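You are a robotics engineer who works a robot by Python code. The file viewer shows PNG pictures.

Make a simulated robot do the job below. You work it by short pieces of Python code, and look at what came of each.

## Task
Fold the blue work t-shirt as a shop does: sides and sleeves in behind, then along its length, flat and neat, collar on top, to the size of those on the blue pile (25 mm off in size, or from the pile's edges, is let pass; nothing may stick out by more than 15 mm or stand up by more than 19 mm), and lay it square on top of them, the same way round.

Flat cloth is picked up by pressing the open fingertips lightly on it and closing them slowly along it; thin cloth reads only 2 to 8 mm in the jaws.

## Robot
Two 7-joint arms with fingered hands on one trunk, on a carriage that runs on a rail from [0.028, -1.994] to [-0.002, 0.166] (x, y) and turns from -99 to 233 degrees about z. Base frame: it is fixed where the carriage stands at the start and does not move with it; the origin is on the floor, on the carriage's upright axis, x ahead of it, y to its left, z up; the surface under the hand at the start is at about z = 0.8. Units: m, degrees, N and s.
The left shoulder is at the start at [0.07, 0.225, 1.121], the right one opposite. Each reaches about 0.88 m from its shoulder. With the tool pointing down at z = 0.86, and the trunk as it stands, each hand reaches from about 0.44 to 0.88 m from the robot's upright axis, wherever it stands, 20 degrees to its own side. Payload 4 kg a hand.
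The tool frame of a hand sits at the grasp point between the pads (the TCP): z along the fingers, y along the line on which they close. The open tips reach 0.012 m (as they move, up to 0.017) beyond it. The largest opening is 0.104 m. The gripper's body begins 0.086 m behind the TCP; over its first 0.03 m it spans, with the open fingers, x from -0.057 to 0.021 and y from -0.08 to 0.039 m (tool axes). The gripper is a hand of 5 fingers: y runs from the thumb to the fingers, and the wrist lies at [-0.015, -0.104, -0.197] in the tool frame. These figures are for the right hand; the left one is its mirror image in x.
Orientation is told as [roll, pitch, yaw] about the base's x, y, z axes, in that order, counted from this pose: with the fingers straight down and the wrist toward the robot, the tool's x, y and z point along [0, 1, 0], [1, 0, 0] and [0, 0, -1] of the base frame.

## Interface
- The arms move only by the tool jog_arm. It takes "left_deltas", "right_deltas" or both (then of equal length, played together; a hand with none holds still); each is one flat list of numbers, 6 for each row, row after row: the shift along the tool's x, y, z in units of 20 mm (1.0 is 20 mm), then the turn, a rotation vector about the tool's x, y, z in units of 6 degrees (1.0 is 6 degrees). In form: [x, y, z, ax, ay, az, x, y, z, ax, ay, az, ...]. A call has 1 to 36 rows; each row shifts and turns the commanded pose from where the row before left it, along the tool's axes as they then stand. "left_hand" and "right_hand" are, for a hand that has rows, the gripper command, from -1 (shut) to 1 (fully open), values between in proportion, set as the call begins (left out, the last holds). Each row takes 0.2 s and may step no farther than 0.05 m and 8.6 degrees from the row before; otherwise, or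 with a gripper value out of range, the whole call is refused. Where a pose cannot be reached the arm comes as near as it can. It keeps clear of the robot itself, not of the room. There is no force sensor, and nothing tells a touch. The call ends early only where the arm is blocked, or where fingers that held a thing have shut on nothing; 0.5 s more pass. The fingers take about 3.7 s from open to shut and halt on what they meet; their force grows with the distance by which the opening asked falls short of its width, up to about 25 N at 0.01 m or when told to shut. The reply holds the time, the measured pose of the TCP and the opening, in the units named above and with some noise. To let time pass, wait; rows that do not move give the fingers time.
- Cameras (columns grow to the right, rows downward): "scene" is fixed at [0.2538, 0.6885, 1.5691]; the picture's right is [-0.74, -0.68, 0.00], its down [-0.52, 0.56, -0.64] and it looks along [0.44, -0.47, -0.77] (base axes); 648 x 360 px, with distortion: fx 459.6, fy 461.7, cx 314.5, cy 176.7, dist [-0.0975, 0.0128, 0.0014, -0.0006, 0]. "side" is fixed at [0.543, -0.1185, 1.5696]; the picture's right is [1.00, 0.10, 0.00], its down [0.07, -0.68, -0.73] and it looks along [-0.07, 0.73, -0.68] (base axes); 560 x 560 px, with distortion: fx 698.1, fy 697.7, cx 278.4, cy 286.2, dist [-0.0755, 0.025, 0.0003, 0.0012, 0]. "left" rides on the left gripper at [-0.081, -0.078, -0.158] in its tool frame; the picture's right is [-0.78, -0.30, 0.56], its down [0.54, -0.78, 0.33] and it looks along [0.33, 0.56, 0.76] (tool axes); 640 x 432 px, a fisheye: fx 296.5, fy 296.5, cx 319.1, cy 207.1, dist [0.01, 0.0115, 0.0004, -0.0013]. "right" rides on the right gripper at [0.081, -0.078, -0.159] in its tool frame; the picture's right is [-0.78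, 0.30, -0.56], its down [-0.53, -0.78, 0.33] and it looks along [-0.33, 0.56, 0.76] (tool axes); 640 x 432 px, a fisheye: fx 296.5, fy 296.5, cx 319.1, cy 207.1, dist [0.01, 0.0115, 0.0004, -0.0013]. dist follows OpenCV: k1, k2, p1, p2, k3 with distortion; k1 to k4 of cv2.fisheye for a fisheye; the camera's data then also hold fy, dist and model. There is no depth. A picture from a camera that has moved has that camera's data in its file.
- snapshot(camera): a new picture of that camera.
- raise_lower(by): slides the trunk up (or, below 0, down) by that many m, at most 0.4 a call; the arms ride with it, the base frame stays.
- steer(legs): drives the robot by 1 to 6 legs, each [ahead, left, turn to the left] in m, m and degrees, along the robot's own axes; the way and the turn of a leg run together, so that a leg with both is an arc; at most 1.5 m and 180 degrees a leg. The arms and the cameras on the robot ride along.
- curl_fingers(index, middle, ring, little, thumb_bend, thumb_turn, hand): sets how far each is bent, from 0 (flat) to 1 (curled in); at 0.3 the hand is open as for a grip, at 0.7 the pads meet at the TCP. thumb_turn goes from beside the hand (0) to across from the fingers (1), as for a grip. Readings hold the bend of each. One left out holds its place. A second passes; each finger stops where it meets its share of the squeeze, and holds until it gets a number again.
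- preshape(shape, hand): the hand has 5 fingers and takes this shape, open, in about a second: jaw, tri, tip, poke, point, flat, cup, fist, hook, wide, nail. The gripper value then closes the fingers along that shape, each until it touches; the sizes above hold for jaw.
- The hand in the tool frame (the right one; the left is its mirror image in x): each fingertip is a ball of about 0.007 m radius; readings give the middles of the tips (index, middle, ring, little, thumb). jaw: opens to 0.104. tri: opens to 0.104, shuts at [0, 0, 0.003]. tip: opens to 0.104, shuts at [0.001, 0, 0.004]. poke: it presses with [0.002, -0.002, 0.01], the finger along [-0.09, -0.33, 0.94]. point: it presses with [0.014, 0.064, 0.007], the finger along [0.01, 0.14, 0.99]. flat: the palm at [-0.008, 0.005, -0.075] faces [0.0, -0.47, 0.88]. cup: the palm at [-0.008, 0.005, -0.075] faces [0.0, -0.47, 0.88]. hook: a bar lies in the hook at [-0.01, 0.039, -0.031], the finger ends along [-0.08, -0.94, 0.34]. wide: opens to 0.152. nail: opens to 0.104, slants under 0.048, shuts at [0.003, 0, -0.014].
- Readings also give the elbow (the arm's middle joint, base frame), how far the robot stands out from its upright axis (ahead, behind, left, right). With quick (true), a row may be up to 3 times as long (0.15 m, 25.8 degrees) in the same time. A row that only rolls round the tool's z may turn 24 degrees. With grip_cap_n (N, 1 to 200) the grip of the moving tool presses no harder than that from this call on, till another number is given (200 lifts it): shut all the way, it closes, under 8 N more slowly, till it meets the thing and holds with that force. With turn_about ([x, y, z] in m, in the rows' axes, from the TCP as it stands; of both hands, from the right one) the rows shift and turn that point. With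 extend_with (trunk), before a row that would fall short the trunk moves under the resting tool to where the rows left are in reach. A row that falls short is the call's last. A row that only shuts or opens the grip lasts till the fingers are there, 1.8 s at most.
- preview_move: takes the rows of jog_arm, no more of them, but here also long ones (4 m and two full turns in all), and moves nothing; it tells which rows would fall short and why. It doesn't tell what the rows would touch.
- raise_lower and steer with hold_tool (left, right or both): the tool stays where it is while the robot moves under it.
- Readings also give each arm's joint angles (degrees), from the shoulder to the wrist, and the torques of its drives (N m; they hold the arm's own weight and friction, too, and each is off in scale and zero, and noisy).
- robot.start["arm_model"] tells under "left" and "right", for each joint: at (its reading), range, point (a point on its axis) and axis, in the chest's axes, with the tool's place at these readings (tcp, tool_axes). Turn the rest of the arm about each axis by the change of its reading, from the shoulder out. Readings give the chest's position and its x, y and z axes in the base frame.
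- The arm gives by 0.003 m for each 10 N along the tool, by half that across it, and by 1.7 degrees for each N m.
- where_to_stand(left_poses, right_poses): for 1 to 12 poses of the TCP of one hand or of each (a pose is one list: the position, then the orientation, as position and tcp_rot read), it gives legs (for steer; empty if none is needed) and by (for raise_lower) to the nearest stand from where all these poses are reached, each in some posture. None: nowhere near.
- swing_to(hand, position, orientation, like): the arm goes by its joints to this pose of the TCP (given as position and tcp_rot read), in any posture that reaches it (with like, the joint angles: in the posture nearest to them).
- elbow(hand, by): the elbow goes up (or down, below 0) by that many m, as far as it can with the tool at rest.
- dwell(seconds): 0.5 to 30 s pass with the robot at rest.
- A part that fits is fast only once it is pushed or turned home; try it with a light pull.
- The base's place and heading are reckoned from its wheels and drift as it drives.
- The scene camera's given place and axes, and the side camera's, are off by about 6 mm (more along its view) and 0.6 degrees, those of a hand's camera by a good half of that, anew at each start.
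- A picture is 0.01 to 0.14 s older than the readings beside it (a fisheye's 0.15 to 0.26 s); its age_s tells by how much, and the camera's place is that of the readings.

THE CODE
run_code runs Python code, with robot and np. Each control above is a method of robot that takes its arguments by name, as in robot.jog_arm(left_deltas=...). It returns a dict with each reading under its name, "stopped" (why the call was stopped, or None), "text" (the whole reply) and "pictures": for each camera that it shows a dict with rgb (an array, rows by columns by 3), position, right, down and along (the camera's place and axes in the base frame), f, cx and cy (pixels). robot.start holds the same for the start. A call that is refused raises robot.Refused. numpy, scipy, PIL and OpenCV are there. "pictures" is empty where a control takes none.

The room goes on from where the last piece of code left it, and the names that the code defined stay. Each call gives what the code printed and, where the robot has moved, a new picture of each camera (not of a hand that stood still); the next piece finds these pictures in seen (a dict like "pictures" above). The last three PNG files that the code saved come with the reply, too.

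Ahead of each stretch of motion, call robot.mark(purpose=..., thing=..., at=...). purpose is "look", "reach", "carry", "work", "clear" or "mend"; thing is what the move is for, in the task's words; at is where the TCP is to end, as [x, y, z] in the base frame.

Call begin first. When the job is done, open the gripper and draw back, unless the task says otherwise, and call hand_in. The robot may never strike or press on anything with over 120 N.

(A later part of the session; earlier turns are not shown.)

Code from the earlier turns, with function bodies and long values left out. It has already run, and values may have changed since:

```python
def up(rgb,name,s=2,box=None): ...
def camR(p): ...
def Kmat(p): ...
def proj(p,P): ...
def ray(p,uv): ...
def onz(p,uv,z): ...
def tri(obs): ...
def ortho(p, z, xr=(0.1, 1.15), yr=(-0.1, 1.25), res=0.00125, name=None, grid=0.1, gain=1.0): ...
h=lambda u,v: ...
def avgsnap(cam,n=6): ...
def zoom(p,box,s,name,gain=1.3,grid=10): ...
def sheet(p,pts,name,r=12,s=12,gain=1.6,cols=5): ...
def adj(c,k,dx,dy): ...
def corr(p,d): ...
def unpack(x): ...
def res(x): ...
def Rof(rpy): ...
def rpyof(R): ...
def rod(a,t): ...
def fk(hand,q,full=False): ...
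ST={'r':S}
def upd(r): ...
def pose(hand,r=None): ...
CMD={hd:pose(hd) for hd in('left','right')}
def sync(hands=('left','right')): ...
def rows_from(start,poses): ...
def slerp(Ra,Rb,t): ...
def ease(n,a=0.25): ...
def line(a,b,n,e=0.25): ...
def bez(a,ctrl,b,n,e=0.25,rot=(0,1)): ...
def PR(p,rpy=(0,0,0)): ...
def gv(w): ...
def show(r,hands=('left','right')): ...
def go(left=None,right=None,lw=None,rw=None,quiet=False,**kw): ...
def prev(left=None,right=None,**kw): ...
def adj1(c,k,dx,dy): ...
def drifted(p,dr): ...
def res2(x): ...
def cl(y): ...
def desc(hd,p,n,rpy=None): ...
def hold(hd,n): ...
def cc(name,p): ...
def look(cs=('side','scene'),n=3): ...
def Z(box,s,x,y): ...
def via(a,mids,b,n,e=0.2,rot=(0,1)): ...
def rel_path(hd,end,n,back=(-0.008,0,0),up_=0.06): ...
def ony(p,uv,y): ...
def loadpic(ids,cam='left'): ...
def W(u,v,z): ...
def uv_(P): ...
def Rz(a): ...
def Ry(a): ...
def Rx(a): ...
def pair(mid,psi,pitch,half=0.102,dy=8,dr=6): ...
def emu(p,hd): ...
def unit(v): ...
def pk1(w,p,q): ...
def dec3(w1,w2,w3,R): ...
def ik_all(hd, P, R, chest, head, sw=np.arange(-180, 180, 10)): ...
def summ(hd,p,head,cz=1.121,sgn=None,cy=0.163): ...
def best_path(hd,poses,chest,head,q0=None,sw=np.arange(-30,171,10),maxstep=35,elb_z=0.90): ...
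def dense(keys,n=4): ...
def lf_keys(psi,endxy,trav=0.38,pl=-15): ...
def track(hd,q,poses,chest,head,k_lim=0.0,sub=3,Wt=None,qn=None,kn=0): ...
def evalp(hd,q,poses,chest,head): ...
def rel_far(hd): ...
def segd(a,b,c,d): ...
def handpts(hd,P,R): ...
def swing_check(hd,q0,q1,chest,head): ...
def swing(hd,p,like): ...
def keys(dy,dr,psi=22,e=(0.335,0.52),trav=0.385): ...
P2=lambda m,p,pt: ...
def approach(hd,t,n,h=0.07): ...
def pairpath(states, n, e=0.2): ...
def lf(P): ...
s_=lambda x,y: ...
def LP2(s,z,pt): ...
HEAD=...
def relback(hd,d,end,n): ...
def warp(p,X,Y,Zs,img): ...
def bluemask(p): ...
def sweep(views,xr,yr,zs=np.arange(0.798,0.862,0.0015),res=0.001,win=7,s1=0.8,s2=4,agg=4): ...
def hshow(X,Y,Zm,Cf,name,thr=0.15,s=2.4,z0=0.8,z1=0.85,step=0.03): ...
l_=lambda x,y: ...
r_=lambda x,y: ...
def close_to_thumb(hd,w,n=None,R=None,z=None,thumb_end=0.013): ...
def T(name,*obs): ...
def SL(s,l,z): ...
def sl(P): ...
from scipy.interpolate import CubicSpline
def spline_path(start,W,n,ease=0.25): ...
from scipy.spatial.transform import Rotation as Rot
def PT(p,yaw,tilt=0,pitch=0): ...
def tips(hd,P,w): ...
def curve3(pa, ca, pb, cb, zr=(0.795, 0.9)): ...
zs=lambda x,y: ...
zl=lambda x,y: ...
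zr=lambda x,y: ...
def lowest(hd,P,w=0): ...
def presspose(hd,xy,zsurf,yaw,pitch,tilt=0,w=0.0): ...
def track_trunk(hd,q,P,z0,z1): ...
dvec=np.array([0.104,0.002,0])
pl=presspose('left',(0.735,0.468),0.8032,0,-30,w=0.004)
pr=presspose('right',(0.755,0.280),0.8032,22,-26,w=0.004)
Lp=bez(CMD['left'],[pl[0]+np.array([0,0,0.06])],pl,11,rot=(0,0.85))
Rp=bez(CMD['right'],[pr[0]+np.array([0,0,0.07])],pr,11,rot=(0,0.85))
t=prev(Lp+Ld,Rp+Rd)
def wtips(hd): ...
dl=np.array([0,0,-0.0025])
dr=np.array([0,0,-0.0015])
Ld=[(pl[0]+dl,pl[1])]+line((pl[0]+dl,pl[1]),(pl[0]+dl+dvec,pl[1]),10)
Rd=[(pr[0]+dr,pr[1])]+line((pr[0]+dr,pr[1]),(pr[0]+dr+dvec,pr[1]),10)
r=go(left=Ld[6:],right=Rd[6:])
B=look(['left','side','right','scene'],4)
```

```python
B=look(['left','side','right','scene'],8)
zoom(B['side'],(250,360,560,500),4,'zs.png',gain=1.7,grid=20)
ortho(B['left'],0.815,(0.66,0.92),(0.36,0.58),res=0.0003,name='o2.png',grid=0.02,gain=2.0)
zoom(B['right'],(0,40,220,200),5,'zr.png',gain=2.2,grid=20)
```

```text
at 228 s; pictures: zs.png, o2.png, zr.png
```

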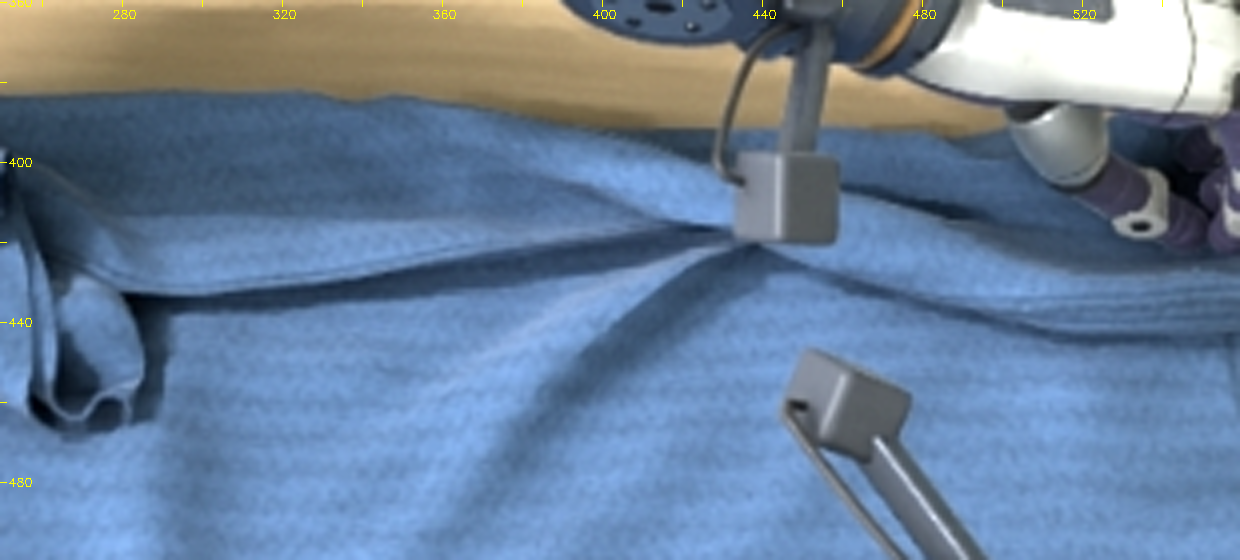

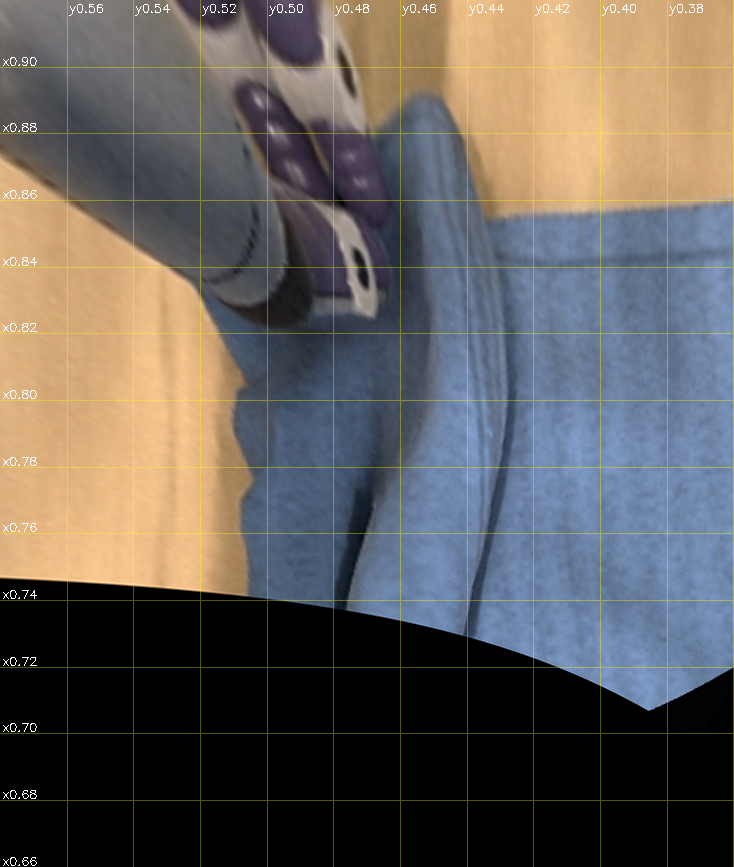

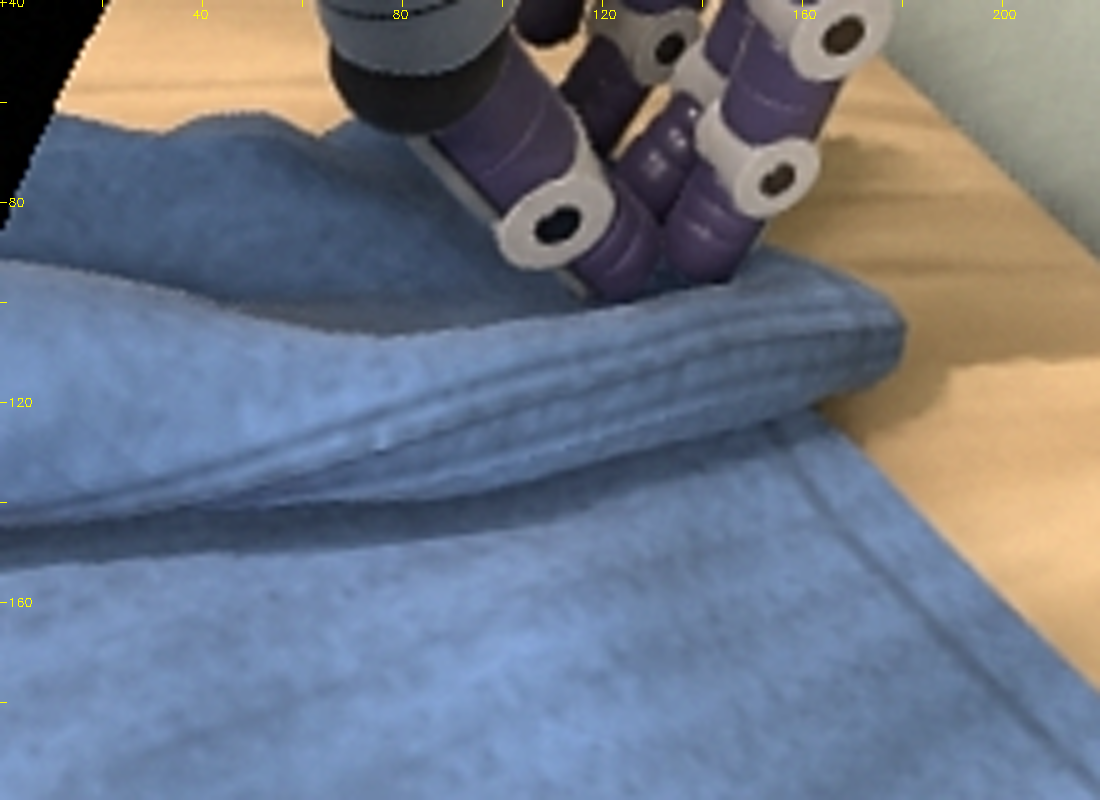

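```python
robot.mark(purpose='mend',thing='sleeves of the blue work t-shirt',at=[0.845,0.47,0.99])
r=robot.raise_lower(by=0.17); upd(r); sync(); show(r)
chs=np.array(r['chest position'])
B=look(['left','side','right','scene'],8)
ortho(B['side'],0.815,(0.17,0.62),(0.12,0.56),res=0.00042,name='o2.png',grid=0.05,gain=1.9)
ortho(B['scene'],0.815,(0.17,0.62),(0.12,0.56),res=0.00042,name='o1.png',grid=0.05,gain=1.9)
```

```text
t 230.9 stopped None base [-0.0008, 0.1621, 12.4] chest [-0.0022, 0.163, 1.1995]
  left [0.8468 0.4701 0.9836] [0.1, -30.2, 0.0] err mm [0. 0. 0.] w 0.0054 elbow [0.339, 0.494, 1.144] q [80.4, 7.5, -85.2, 25.1, 65.4, -16.4, 18.6]
  right [0.8668 0.285  0.9842] [0.3, -26.0, 21.6] err mm [0. 0. 0.] w 0.0032 elbow [0.447, 0.018, 1.158] q [83.2, 5.7, -92.7, 32.4, 50.8, -25.6, 44.0]
at 231 s; pictures: scene, right, left, side, o2.png, o1.png
```

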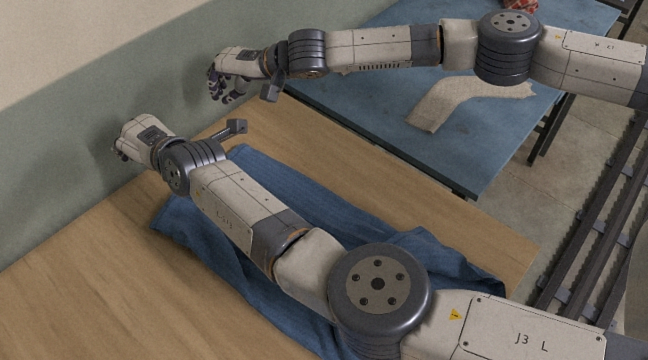

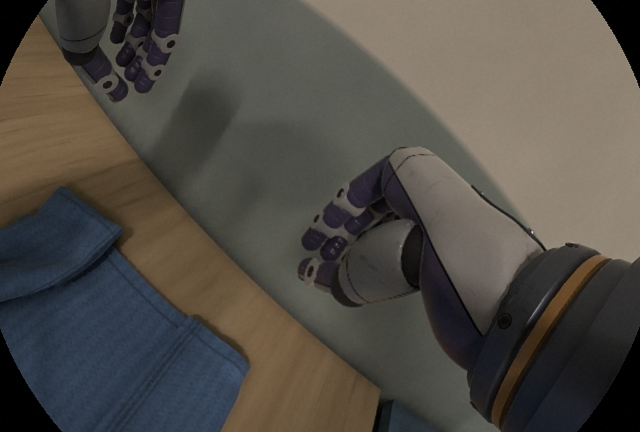

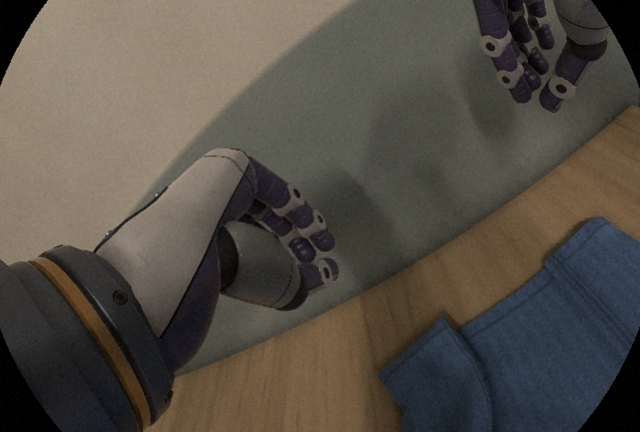

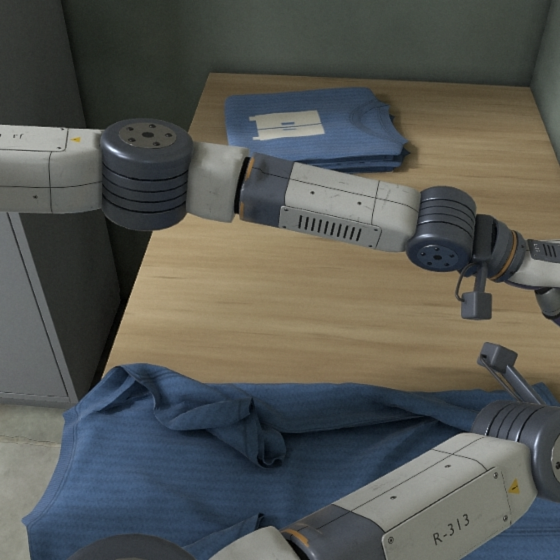

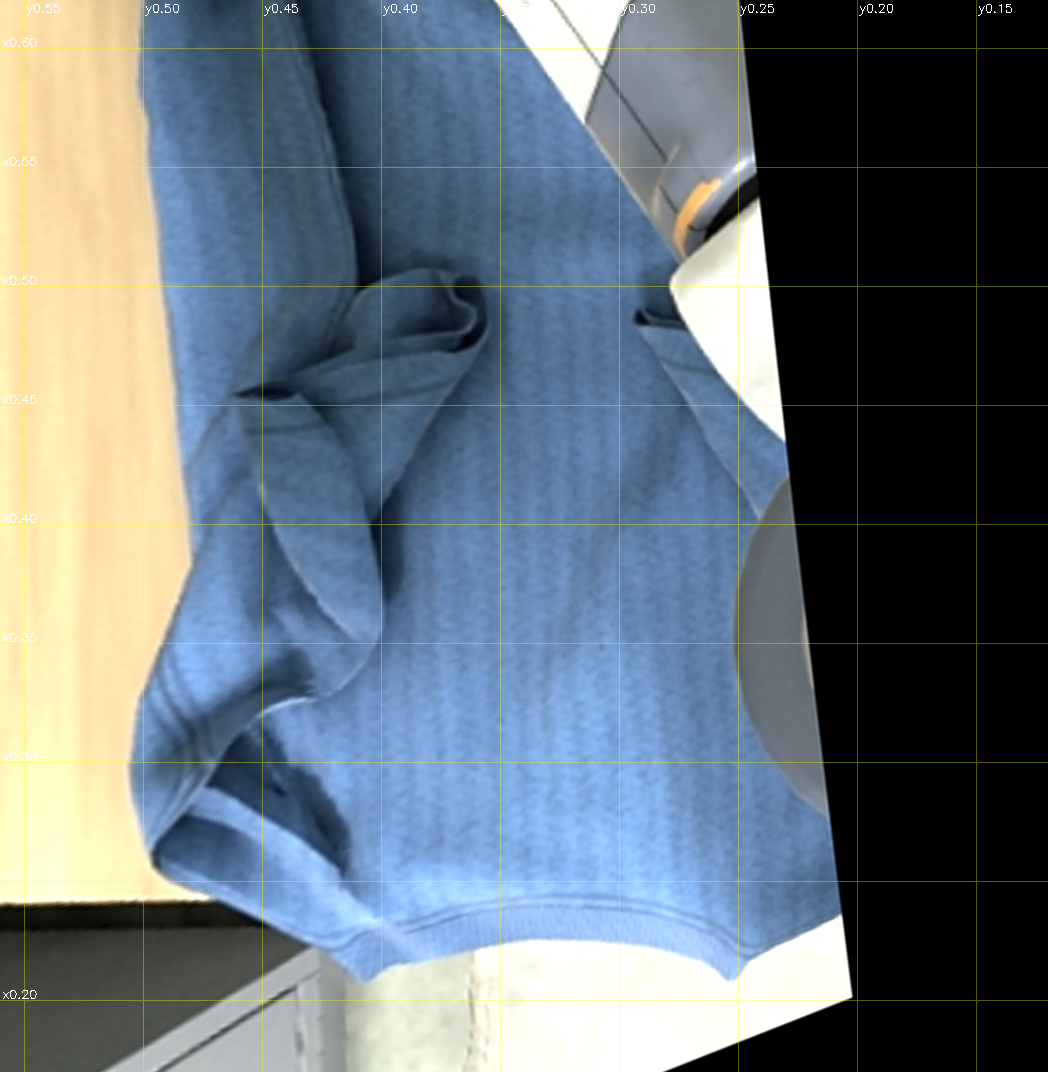

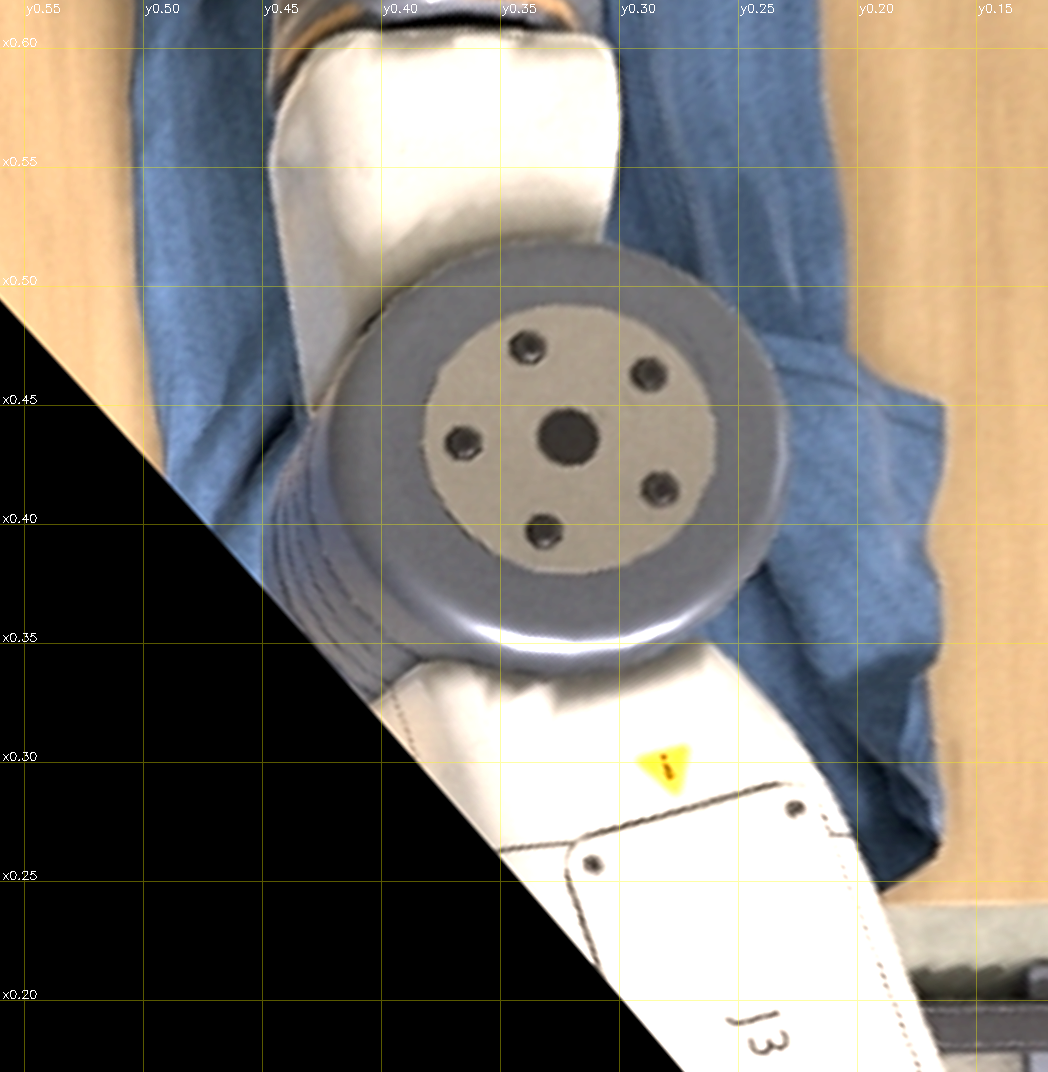

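```python
qL=np.array(ST['r']['left_joint angles']); qR=np.array(ST['r']['right_joint angles'])
hR=PT((0.445,0.425,0.925),65,0,0); hL=PT((0.60,0.66,0.98),-25,0,-5)
Lp=bez(CMD['left'],[np.array([0.74,0.60,1.0])],hL,18,rot=(0,1))
Rp=bez(CMD['right'],[np.array([0.60,0.30,1.0]),np.array([0.46,0.38,0.98])],hR,18,rot=(0,0.95))
fin=[PT((0.445,0.435,0.84),65),PT((0.43,0.40,0.88),55),PT((0.40,0.32,0.87),30),PT((0.385,0.25,0.83),5)]
for hd,q,P_ in (('left',qL,Lp),('right',qR,Rp+dense([hR]+fin) if False else Rp+line(hR,fin[0],3)+line(fin[0],fin[1],3)+line(fin[1],fin[2],4)+line(fin[2],fin[3],4))):
    e=evalp(hd,q,P_,chs,HEAD); print(hd,round(e[0],1),round(e[1],4)); print(np.round(e[2][::4])); print(np.round(e[3][-1],2))
print(prev(Lp,Rp))
```

```text
left 32.0 0.0
[[ 80.   9. -85.  27.  65. -17.  19.]
 [ 81.  22. -83.  42.  77. -24.   5.]
 [ 81.  34. -79.  52.  90. -35. -14.]
 [ 80.  45. -77.  59.  99. -46. -26.]
 [ 79.  52. -76.  64. 103. -54. -33.]]
[0.18 0.7  1.16]
right 14.9 0.0
[[  83.    7.  -93.   37.   49.  -27.   46.]
 [  86.   20.  -95.   68.   47.  -38.   51.]
 [  90.   24.  -96.   90.   52.  -47.   49.]
 [  91.   19.  -97.   99.   58.  -52.   48.]
 [  87.    8.  -99.   95.   61.  -52.   46.]
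 [  78.    4. -104.   87.   51.  -46.   48.]
 [  80.   10. -102.  104.   42.  -63.   70.]
 [  75.   15. -103.  118.   32.  -86.   97.]]
[ 0.43 -0.06  1.07]
every row is in reach
at 231 s; pictures: scene, side
```

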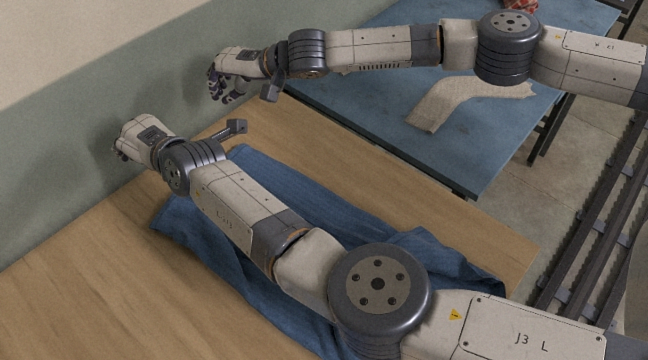

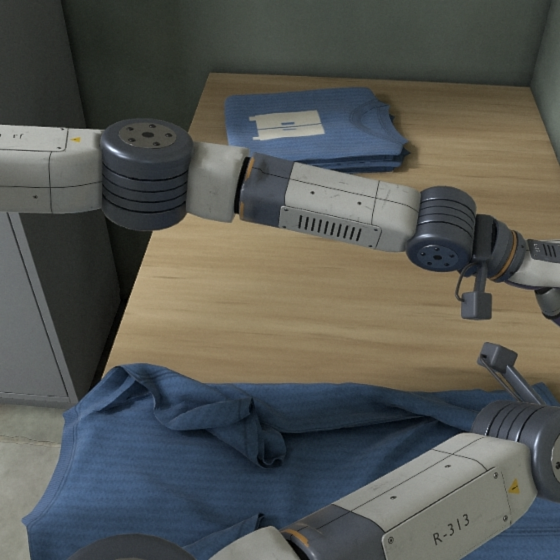

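```python
hL=PT((0.42,0.63,0.96),-42,0,0)
Lp=bez(CMD['left'],[np.array([0.68,0.62,1.0])],hL,18,rot=(0,1))
e=evalp('left',qL,Lp,chs,HEAD); print(round(e[0],1),round(e[1],4),np.round(e[2][-1]),np.round(e[3][-1],2))
t=prev(Lp,Rp); print(t)
if t.startswith('every'):
    robot.mark(purpose='mend',thing='left sleeve of the blue work t-shirt',at=[0.445,0.44,0.84])
    r=go(left=Lp,right=Rp,lw=0.045,rw=0.040)
    B=look(['left','side','right','scene'],6)
```

```text
33.0 0.0 [ 76.  78. -81.  99. 110. -56. -42.] [0.03 0.74 1.18]
every row is in reach
t 235.1 stopped None base [-0.0008, 0.1621, 12.4] chest [-0.0027, 0.163, 1.1984]
  left [0.4196 0.6307 0.9614] [-0.1, 0.1, -42.2] err mm [-0.4  0.7  1.4] w 0.0456 elbow [0.034, 0.737, 1.177] q [73.9, 77.7, -77.8, 98.5, 109.8, -57.5, -41.7]
  right [0.4446 0.4225 0.9259] [-0.3, 0.3, 65.1] err mm [-0.4 -2.5  0.9] w 0.0394 elbow [0.45, 0.009, 1.18] q [87.4, 7.2, -99.8, 94.5, 60.4, -51.9, 46.2]
at 235 s; pictures: scene, right, left, side
```

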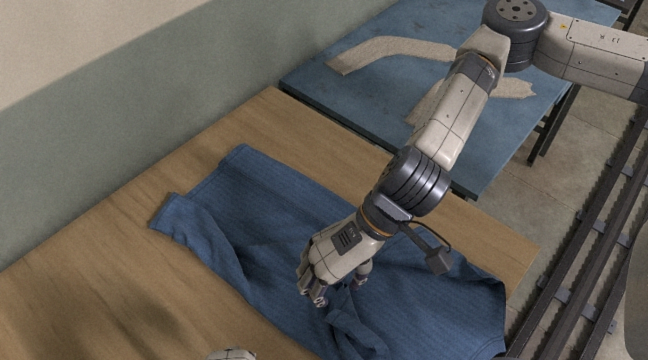

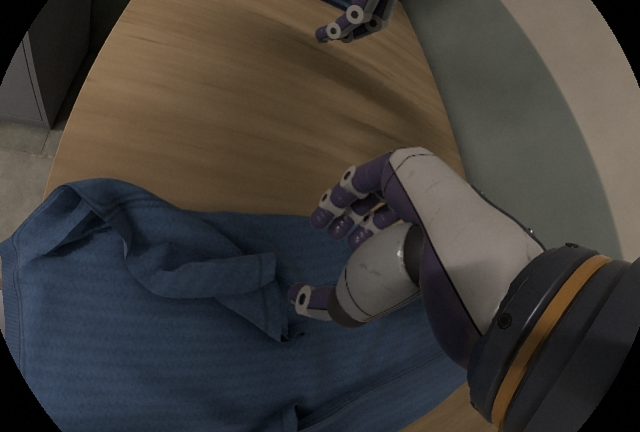

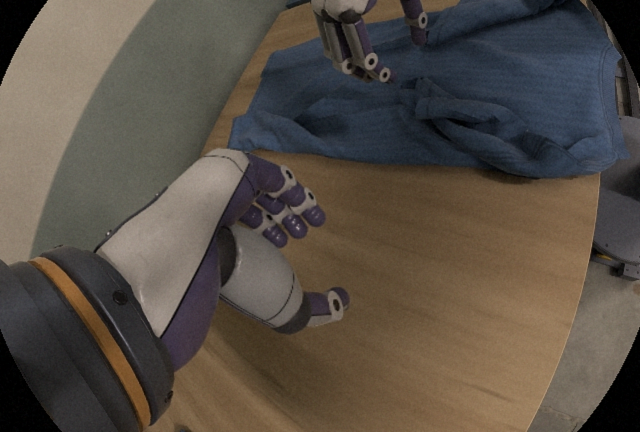

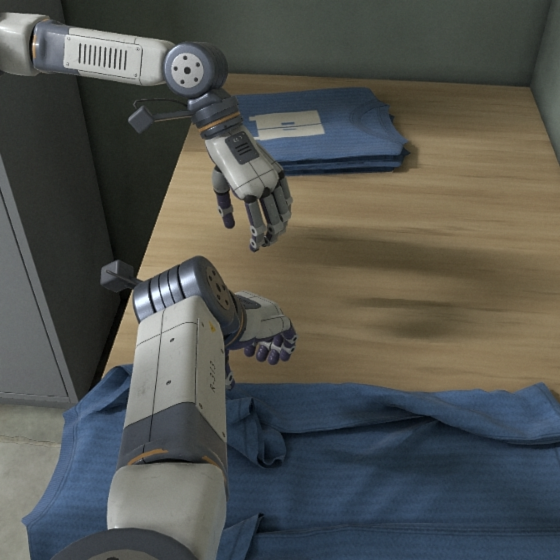

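```python
zoom(B['right'],(110,200,330,370),5,'zr.png',gain=2.3,grid=10)
zoom(B['left'],(370,50,560,190),6,'zl.png',gain=2.3,grid=10)
zoom(B['side'],(210,370,310,480),8,'zs.png',gain=2.0,grid=10)
```

```text
at 235 s; pictures: zr.png, zl.png, zs.png
```

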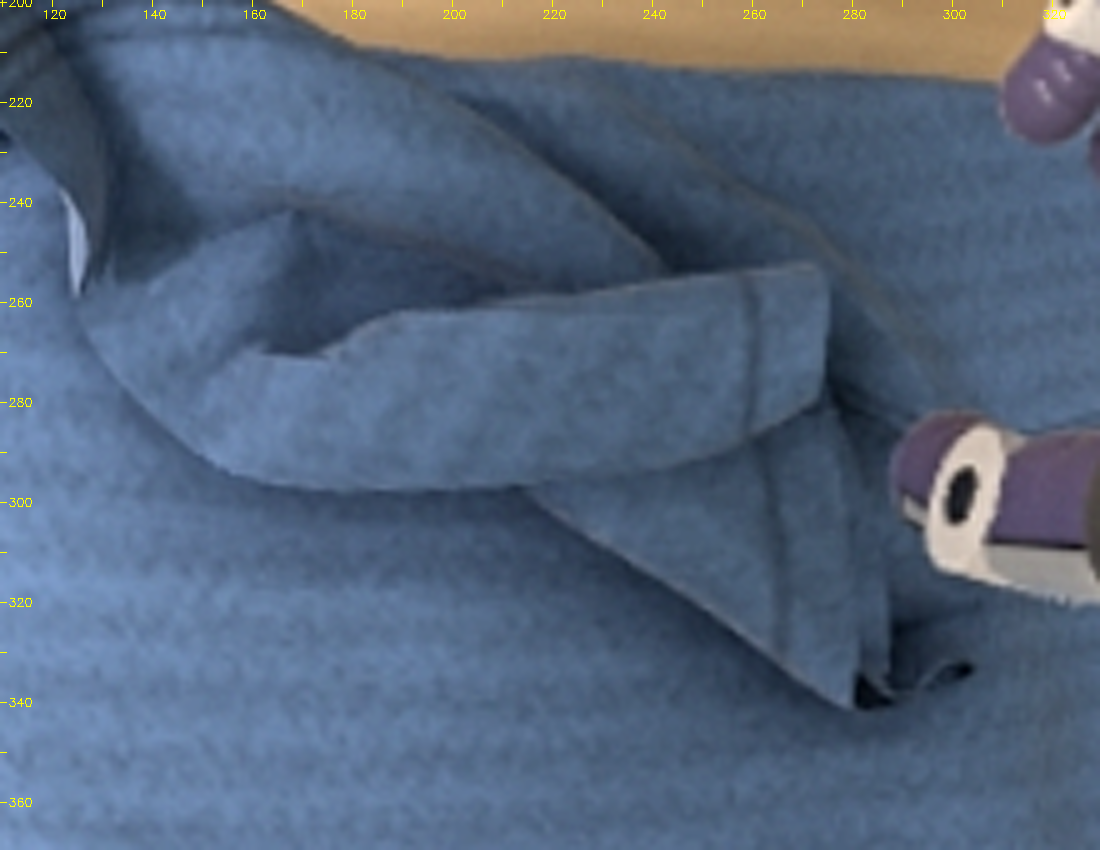

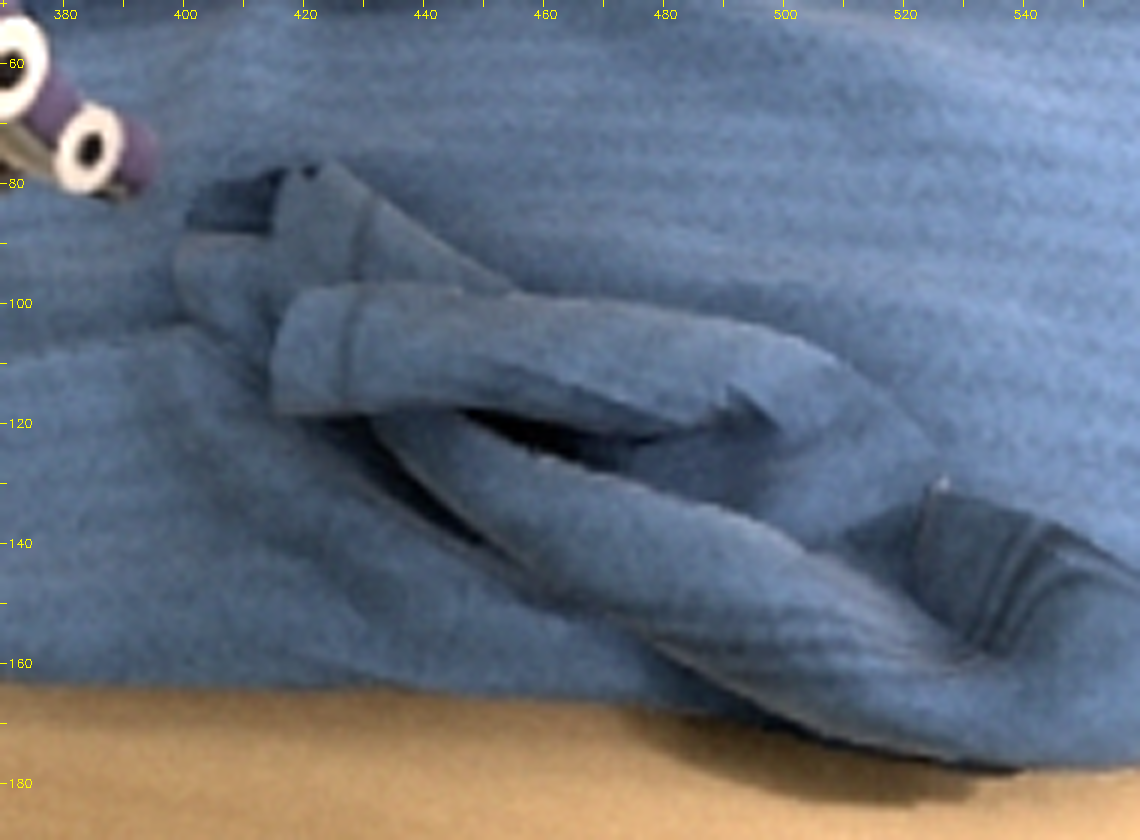

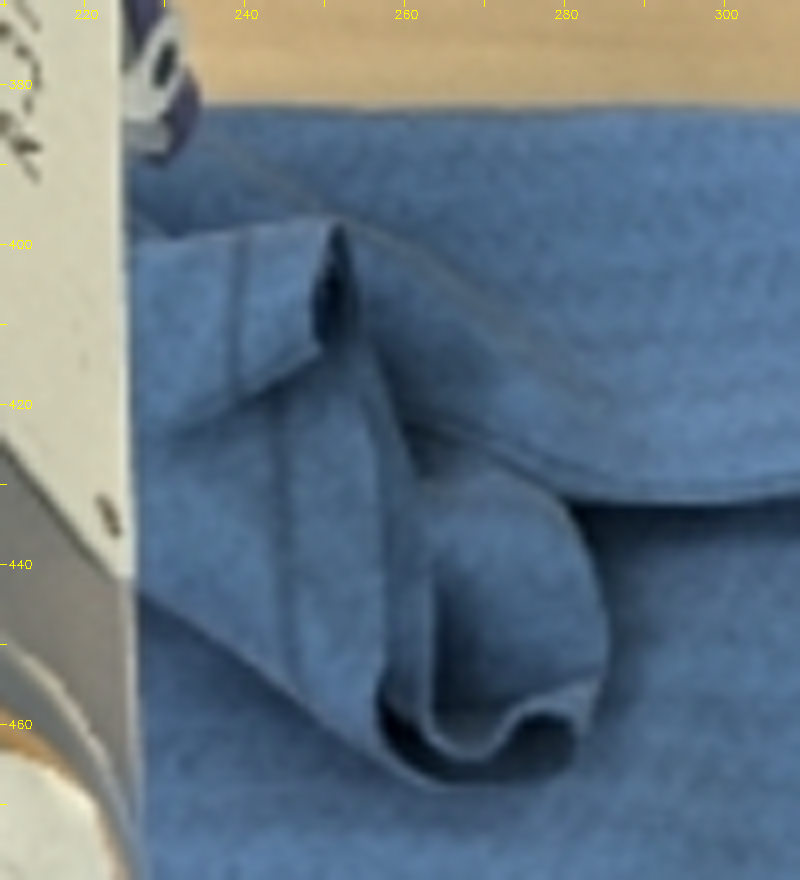

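```python
zr=lambda x,y:(110+x/5,200+y/5); zl=lambda x,y:(370+x/6,50+y/6); zs=lambda x,y:(210+x/8,370+y/8)
T('band outer',('right',zr(818,263)),('left',zl(272,412)),('side',zs(338,218)))
T('band inner',('right',zr(820,400)),('side',zs(322,352)))
T('band inner l',('right',zr(820,400)),('left',zl(305,290)))
T('diag fold end',('right',zr(855,708)),('left',zl(335,163)),('side',zs(420,785)))
T('cuff bottom',('right',zr(972,668)),('side',zs(585,745)))
T('collar tip',('right',(2,243)),('left',(627,158)))
X,Y,Zm,Cf=sweep([B['left'],B['right']],(0.26,0.53),(0.33,0.53),zs=np.arange(0.795,0.865,0.001),res=0.0008,win=7,agg=4)
hshow(X,Y,Zm,Cf,'h.png',s=3.6,z0=0.795,z1=0.85,step=0.012)
```

```text
band outer (array([0.45674697, 0.44594452, 0.83702995]), [0.0029, 0.0031, 0.0011])
band inner (array([0.45915319, 0.42094247, 0.83510083]), [0.0016, 0.0016])
band inner l (array([0.4526435 , 0.42037608, 0.84580371]), [0.0023, 0.0023])
diag fold end (array([0.47682752, 0.35839861, 0.8093215 ]), [0.0043, 0.0069, 0.0042])
cuff bottom (array([0.50630481, 0.36850479, 0.80888874]), [0.0007, 0.0007])
collar tip (array([0.20047476, 0.42892533, 0.79779582]), [0.0026, 0.0026])
at 235 s; pictures: h.png
```

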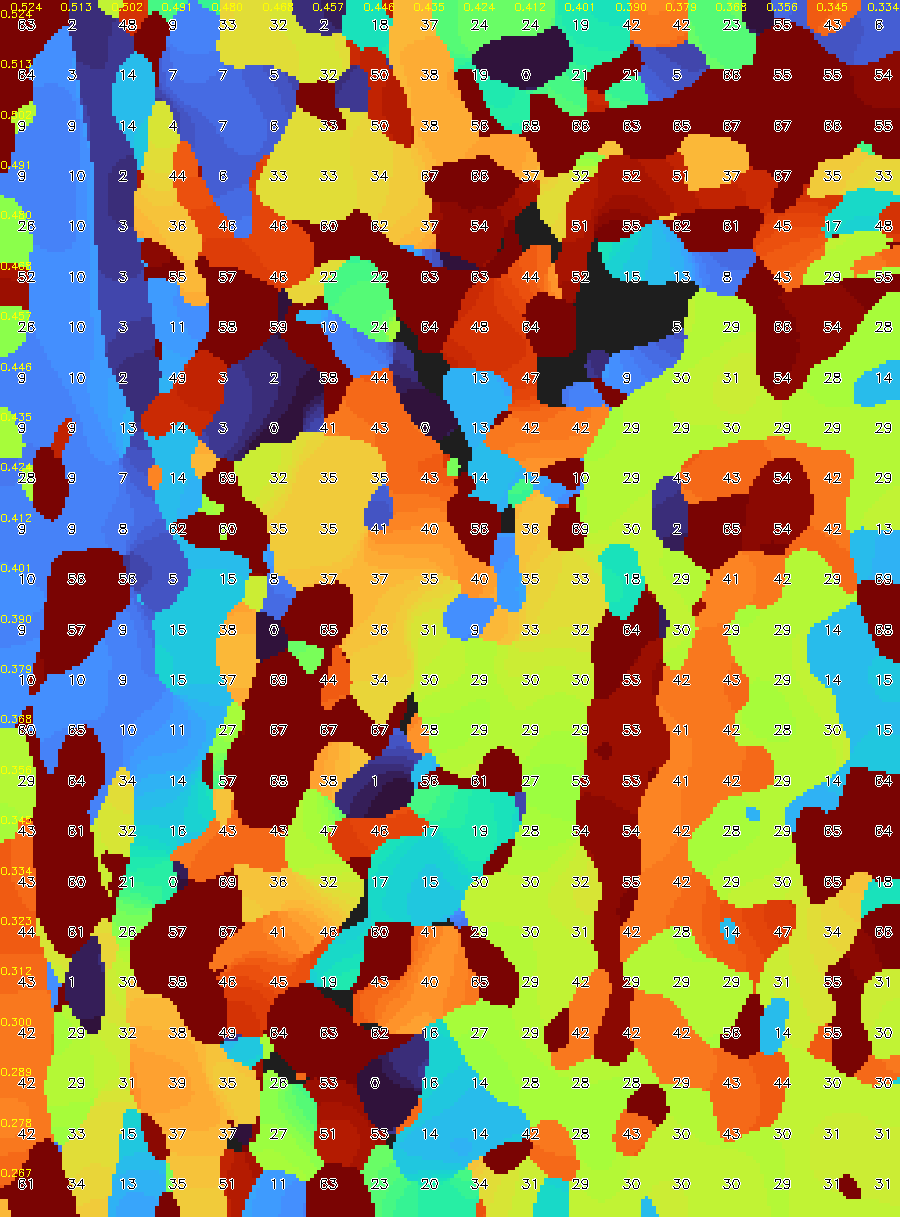

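```python
qR=np.array(ST['r']['right_joint angles'])
g=PT((0.4435,0.4365,0.8330),76,0,0)
print(tips('right',g,0.040))
A1=bez(CMD['right'],[np.array([0.4435,0.4365,0.88])],g,5)
SW=[PT((0.4425,0.431,0.845),75),PT((0.440,0.424,0.868),72),PT((0.435,0.410,0.895),66),PT((0.428,0.388,0.917),58),PT((0.420,0.362,0.925),49),PT((0.412,0.336,0.917),40),PT((0.405,0.313,0.898),32),PT((0.400,0.296,0.875),26),PT((0.396,0.284,0.853),21)]
e=evalp('right',qR,A1+SW,chs,HEAD); print(round(e[0],1),round(e[1],4),np.round(e[2][-1]))
t=prev(None,A1+SW); print(t)
if t.startswith('every'):
    r=go(right=A1,rw=0.040)
    B=look(['right'],2); zoom(B['right'],(200,150,420,360),4,'zr0.png',gain=2.3,grid=10)
    r=go(right=close_to_thumb('right',0.040,thumb_end=0.028),rw=0)
    print(r['right_fingertips'])
    r=go(right=SW[:4])
    B=look(['right','left'],2); zoom(B['left'],(370,0,640,200),4,'zl.png',gain=2.3,grid=10)
```

```text
{'idx': array([0.4442, 0.4641, 0.829 ]), 'mid': array([0.4607, 0.46  , 0.829 ]), 'ring': array([0.4774, 0.4569, 0.833 ]), 'lit': array([0.4922, 0.4542, 0.846 ]), 'thumb': array([0.4365, 0.4084, 0.83  ])}
26.8 0.0 [  76.   16. -106.  120.   31.  -87.  103.]
every row is in reach
t 236.7 stopped None base [-0.0008, 0.1621, 12.4] chest [-0.0027, 0.1627, 1.2]
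  right [0.4429 0.4335 0.8332] [0.0, 0.1, 76.4] err mm [-0.6 -3.   0.2] w 0.0394 elbow [0.44, 0.024, 1.128] q [78.6, 4.3, -105.3, 84.0, 62.0, -39.0, 29.3]
t 240.6 stopped None base [-0.0008, 0.1621, 12.4] chest [-0.0027, 0.1629, 1.2]
  right [0.4439 0.4345 0.8334] [-0.1, 0.2, 76.3] err mm [ 0.2 -3.   0.4] w 0.0 elbow [0.44, 0.024, 1.128] q [78.7, 4.2, -105.3, 83.7, 62.2, -39.0, 29.1]
[[0.0059, 0.0052, 0.0055], [-0.0105, 0.0047, 0.0033], [-0.0275, 0.0, -0.0004], [-0.0427, 0.002, -0.0113], [-0.0015, -0.0073, 0.004]]
t 241.9 stopped None base [-0.0008, 0.1622, 12.4] chest [-0.0024, 0.1635, 1.1992]
  right [0.4283 0.3863 0.9175] [0.0, 0.2, 58.2] err mm [ 0.3 -1.7  0.5] w 0.0 elbow [0.453, -0.02, 1.167] q [85.2, 12.0, -99.5, 104.3, 51.4, -58.4, 58.9]
at 242 s; pictures: scene, right, side, zr0.png, zl.png
```

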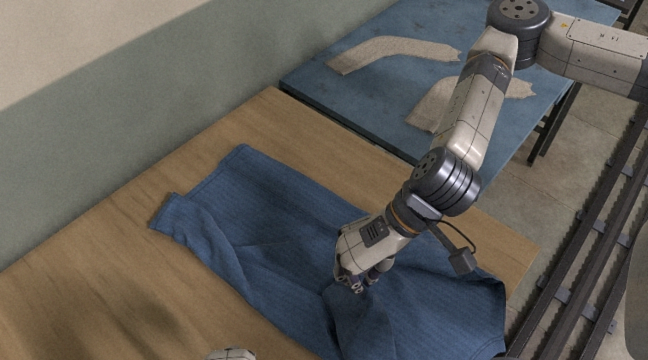

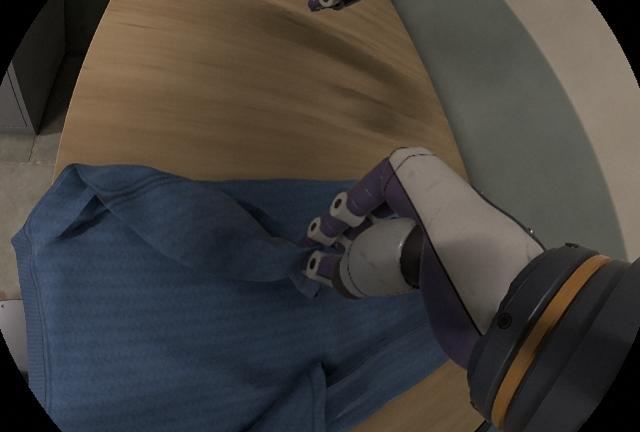

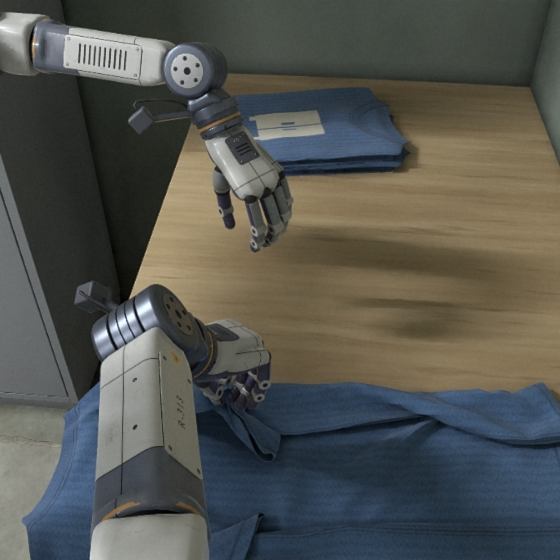

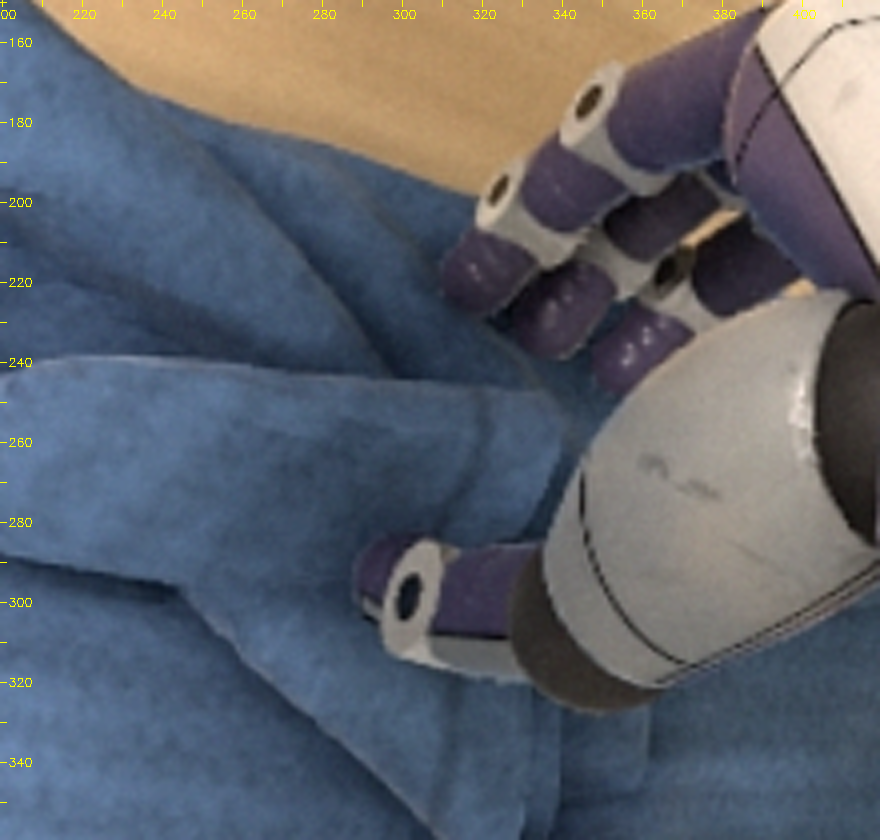

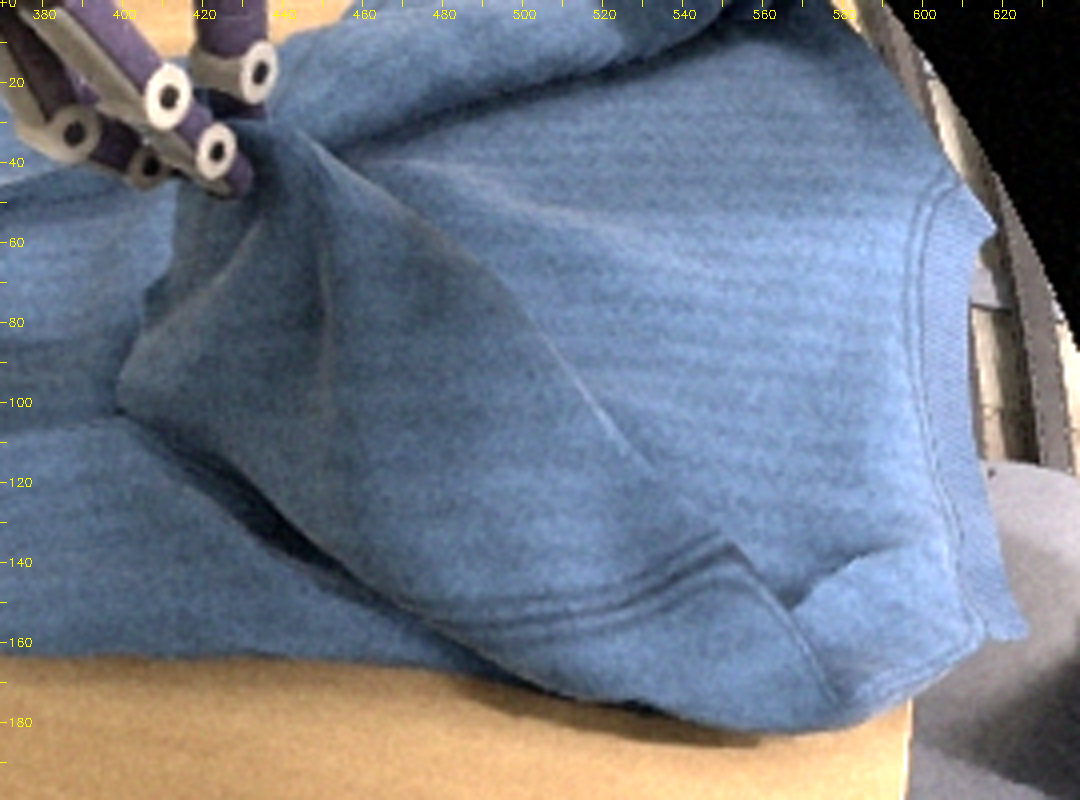

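```python
r=go(right=SW[4:])
B=look(['right','left','side','scene'],4)
zoom(B['left'],(340,0,640,210),3.6,'zl.png',gain=2.3,grid=20)
ortho(B['right'],0.812,(0.17,0.55),(0.22,0.56),res=0.00038,name='o1.png',grid=0.02,gain=2.2)
```

```text
Traceback (most recent call last):
  File "code114", line 2, in <module>
    r=go(right=SW[4:])
  File "code7", line 50, in go
    r=upd(robot.jog_arm(**a,**kw)); LOG.append(r)
          ~~~~~~~~~~~~~^^^^^^^^^^
Refused: row 1 steps farther than a row can; nothing moved
at 242 s; pictures: scene, side
```

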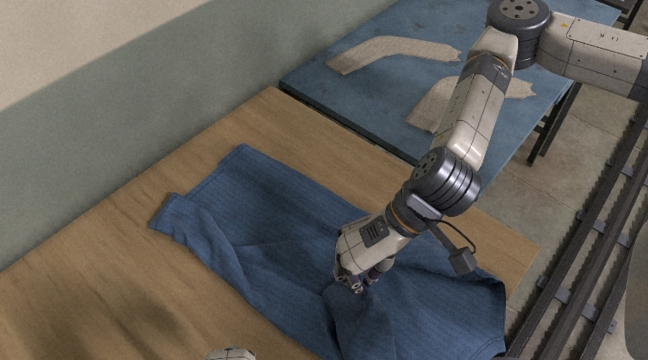

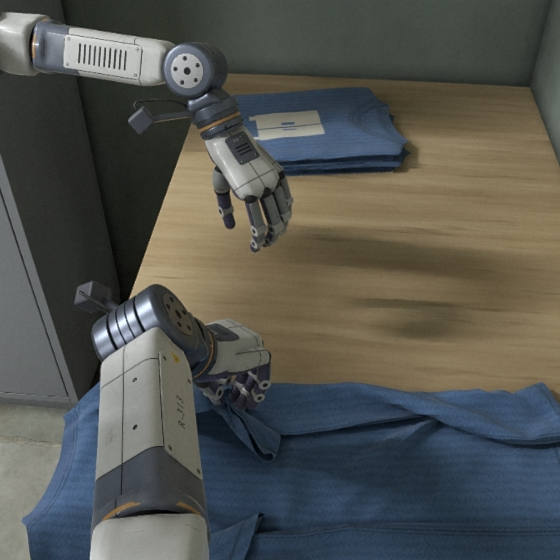

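```python
from scipy.spatial.transform import Slerp
def smooth(way,n,ease=0.0):
    P=np.array([w[0] for w in way]); Rs=Rot.from_matrix([w[1] for w in way]); k=np.arange(len(way))
    cs=CubicSpline(k,P) if len(way)>2 else None; sl_=Slerp(k,Rs)
    t=np.linspace(0,1,n+1)[1:]; t=t-ease*np.sin(2*np.pi*t)/(2*np.pi); t=np.clip(t*(len(way)-1),0,len(way)-1)
    pts=cs(t) if cs is not None else P[0]+np.outer(t,P[1]-P[0])
    return [(p,R) for p,R in zip(pts,sl_(t).as_matrix())]
r=go(right=smooth([CMD['right']]+SW[4:],8))
B=look(['right','left','side','scene'],4)
zoom(B['left'],(340,0,640,210),3.6,'zl.png',gain=2.3,grid=20)
ortho(B['right'],0.812,(0.17,0.55),(0.22,0.56),res=0.00038,name='o1.png',grid=0.02,gain=2.2)
```

```text
t 244.3 stopped None base [-0.0008, 0.1621, 12.4] chest [-0.0027, 0.163, 1.1993]
  right [0.3964 0.2815 0.8539] [-0.1, 0.0, 21.5] err mm [ 0.4 -2.5  0.9] w 0.0 elbow [0.443, -0.054, 1.111] q [75.4, 17.3, -105.5, 120.4, 31.0, -87.3, 101.8]
at 250 s; pictures: scene, right, side, zl.png, o1.png
```

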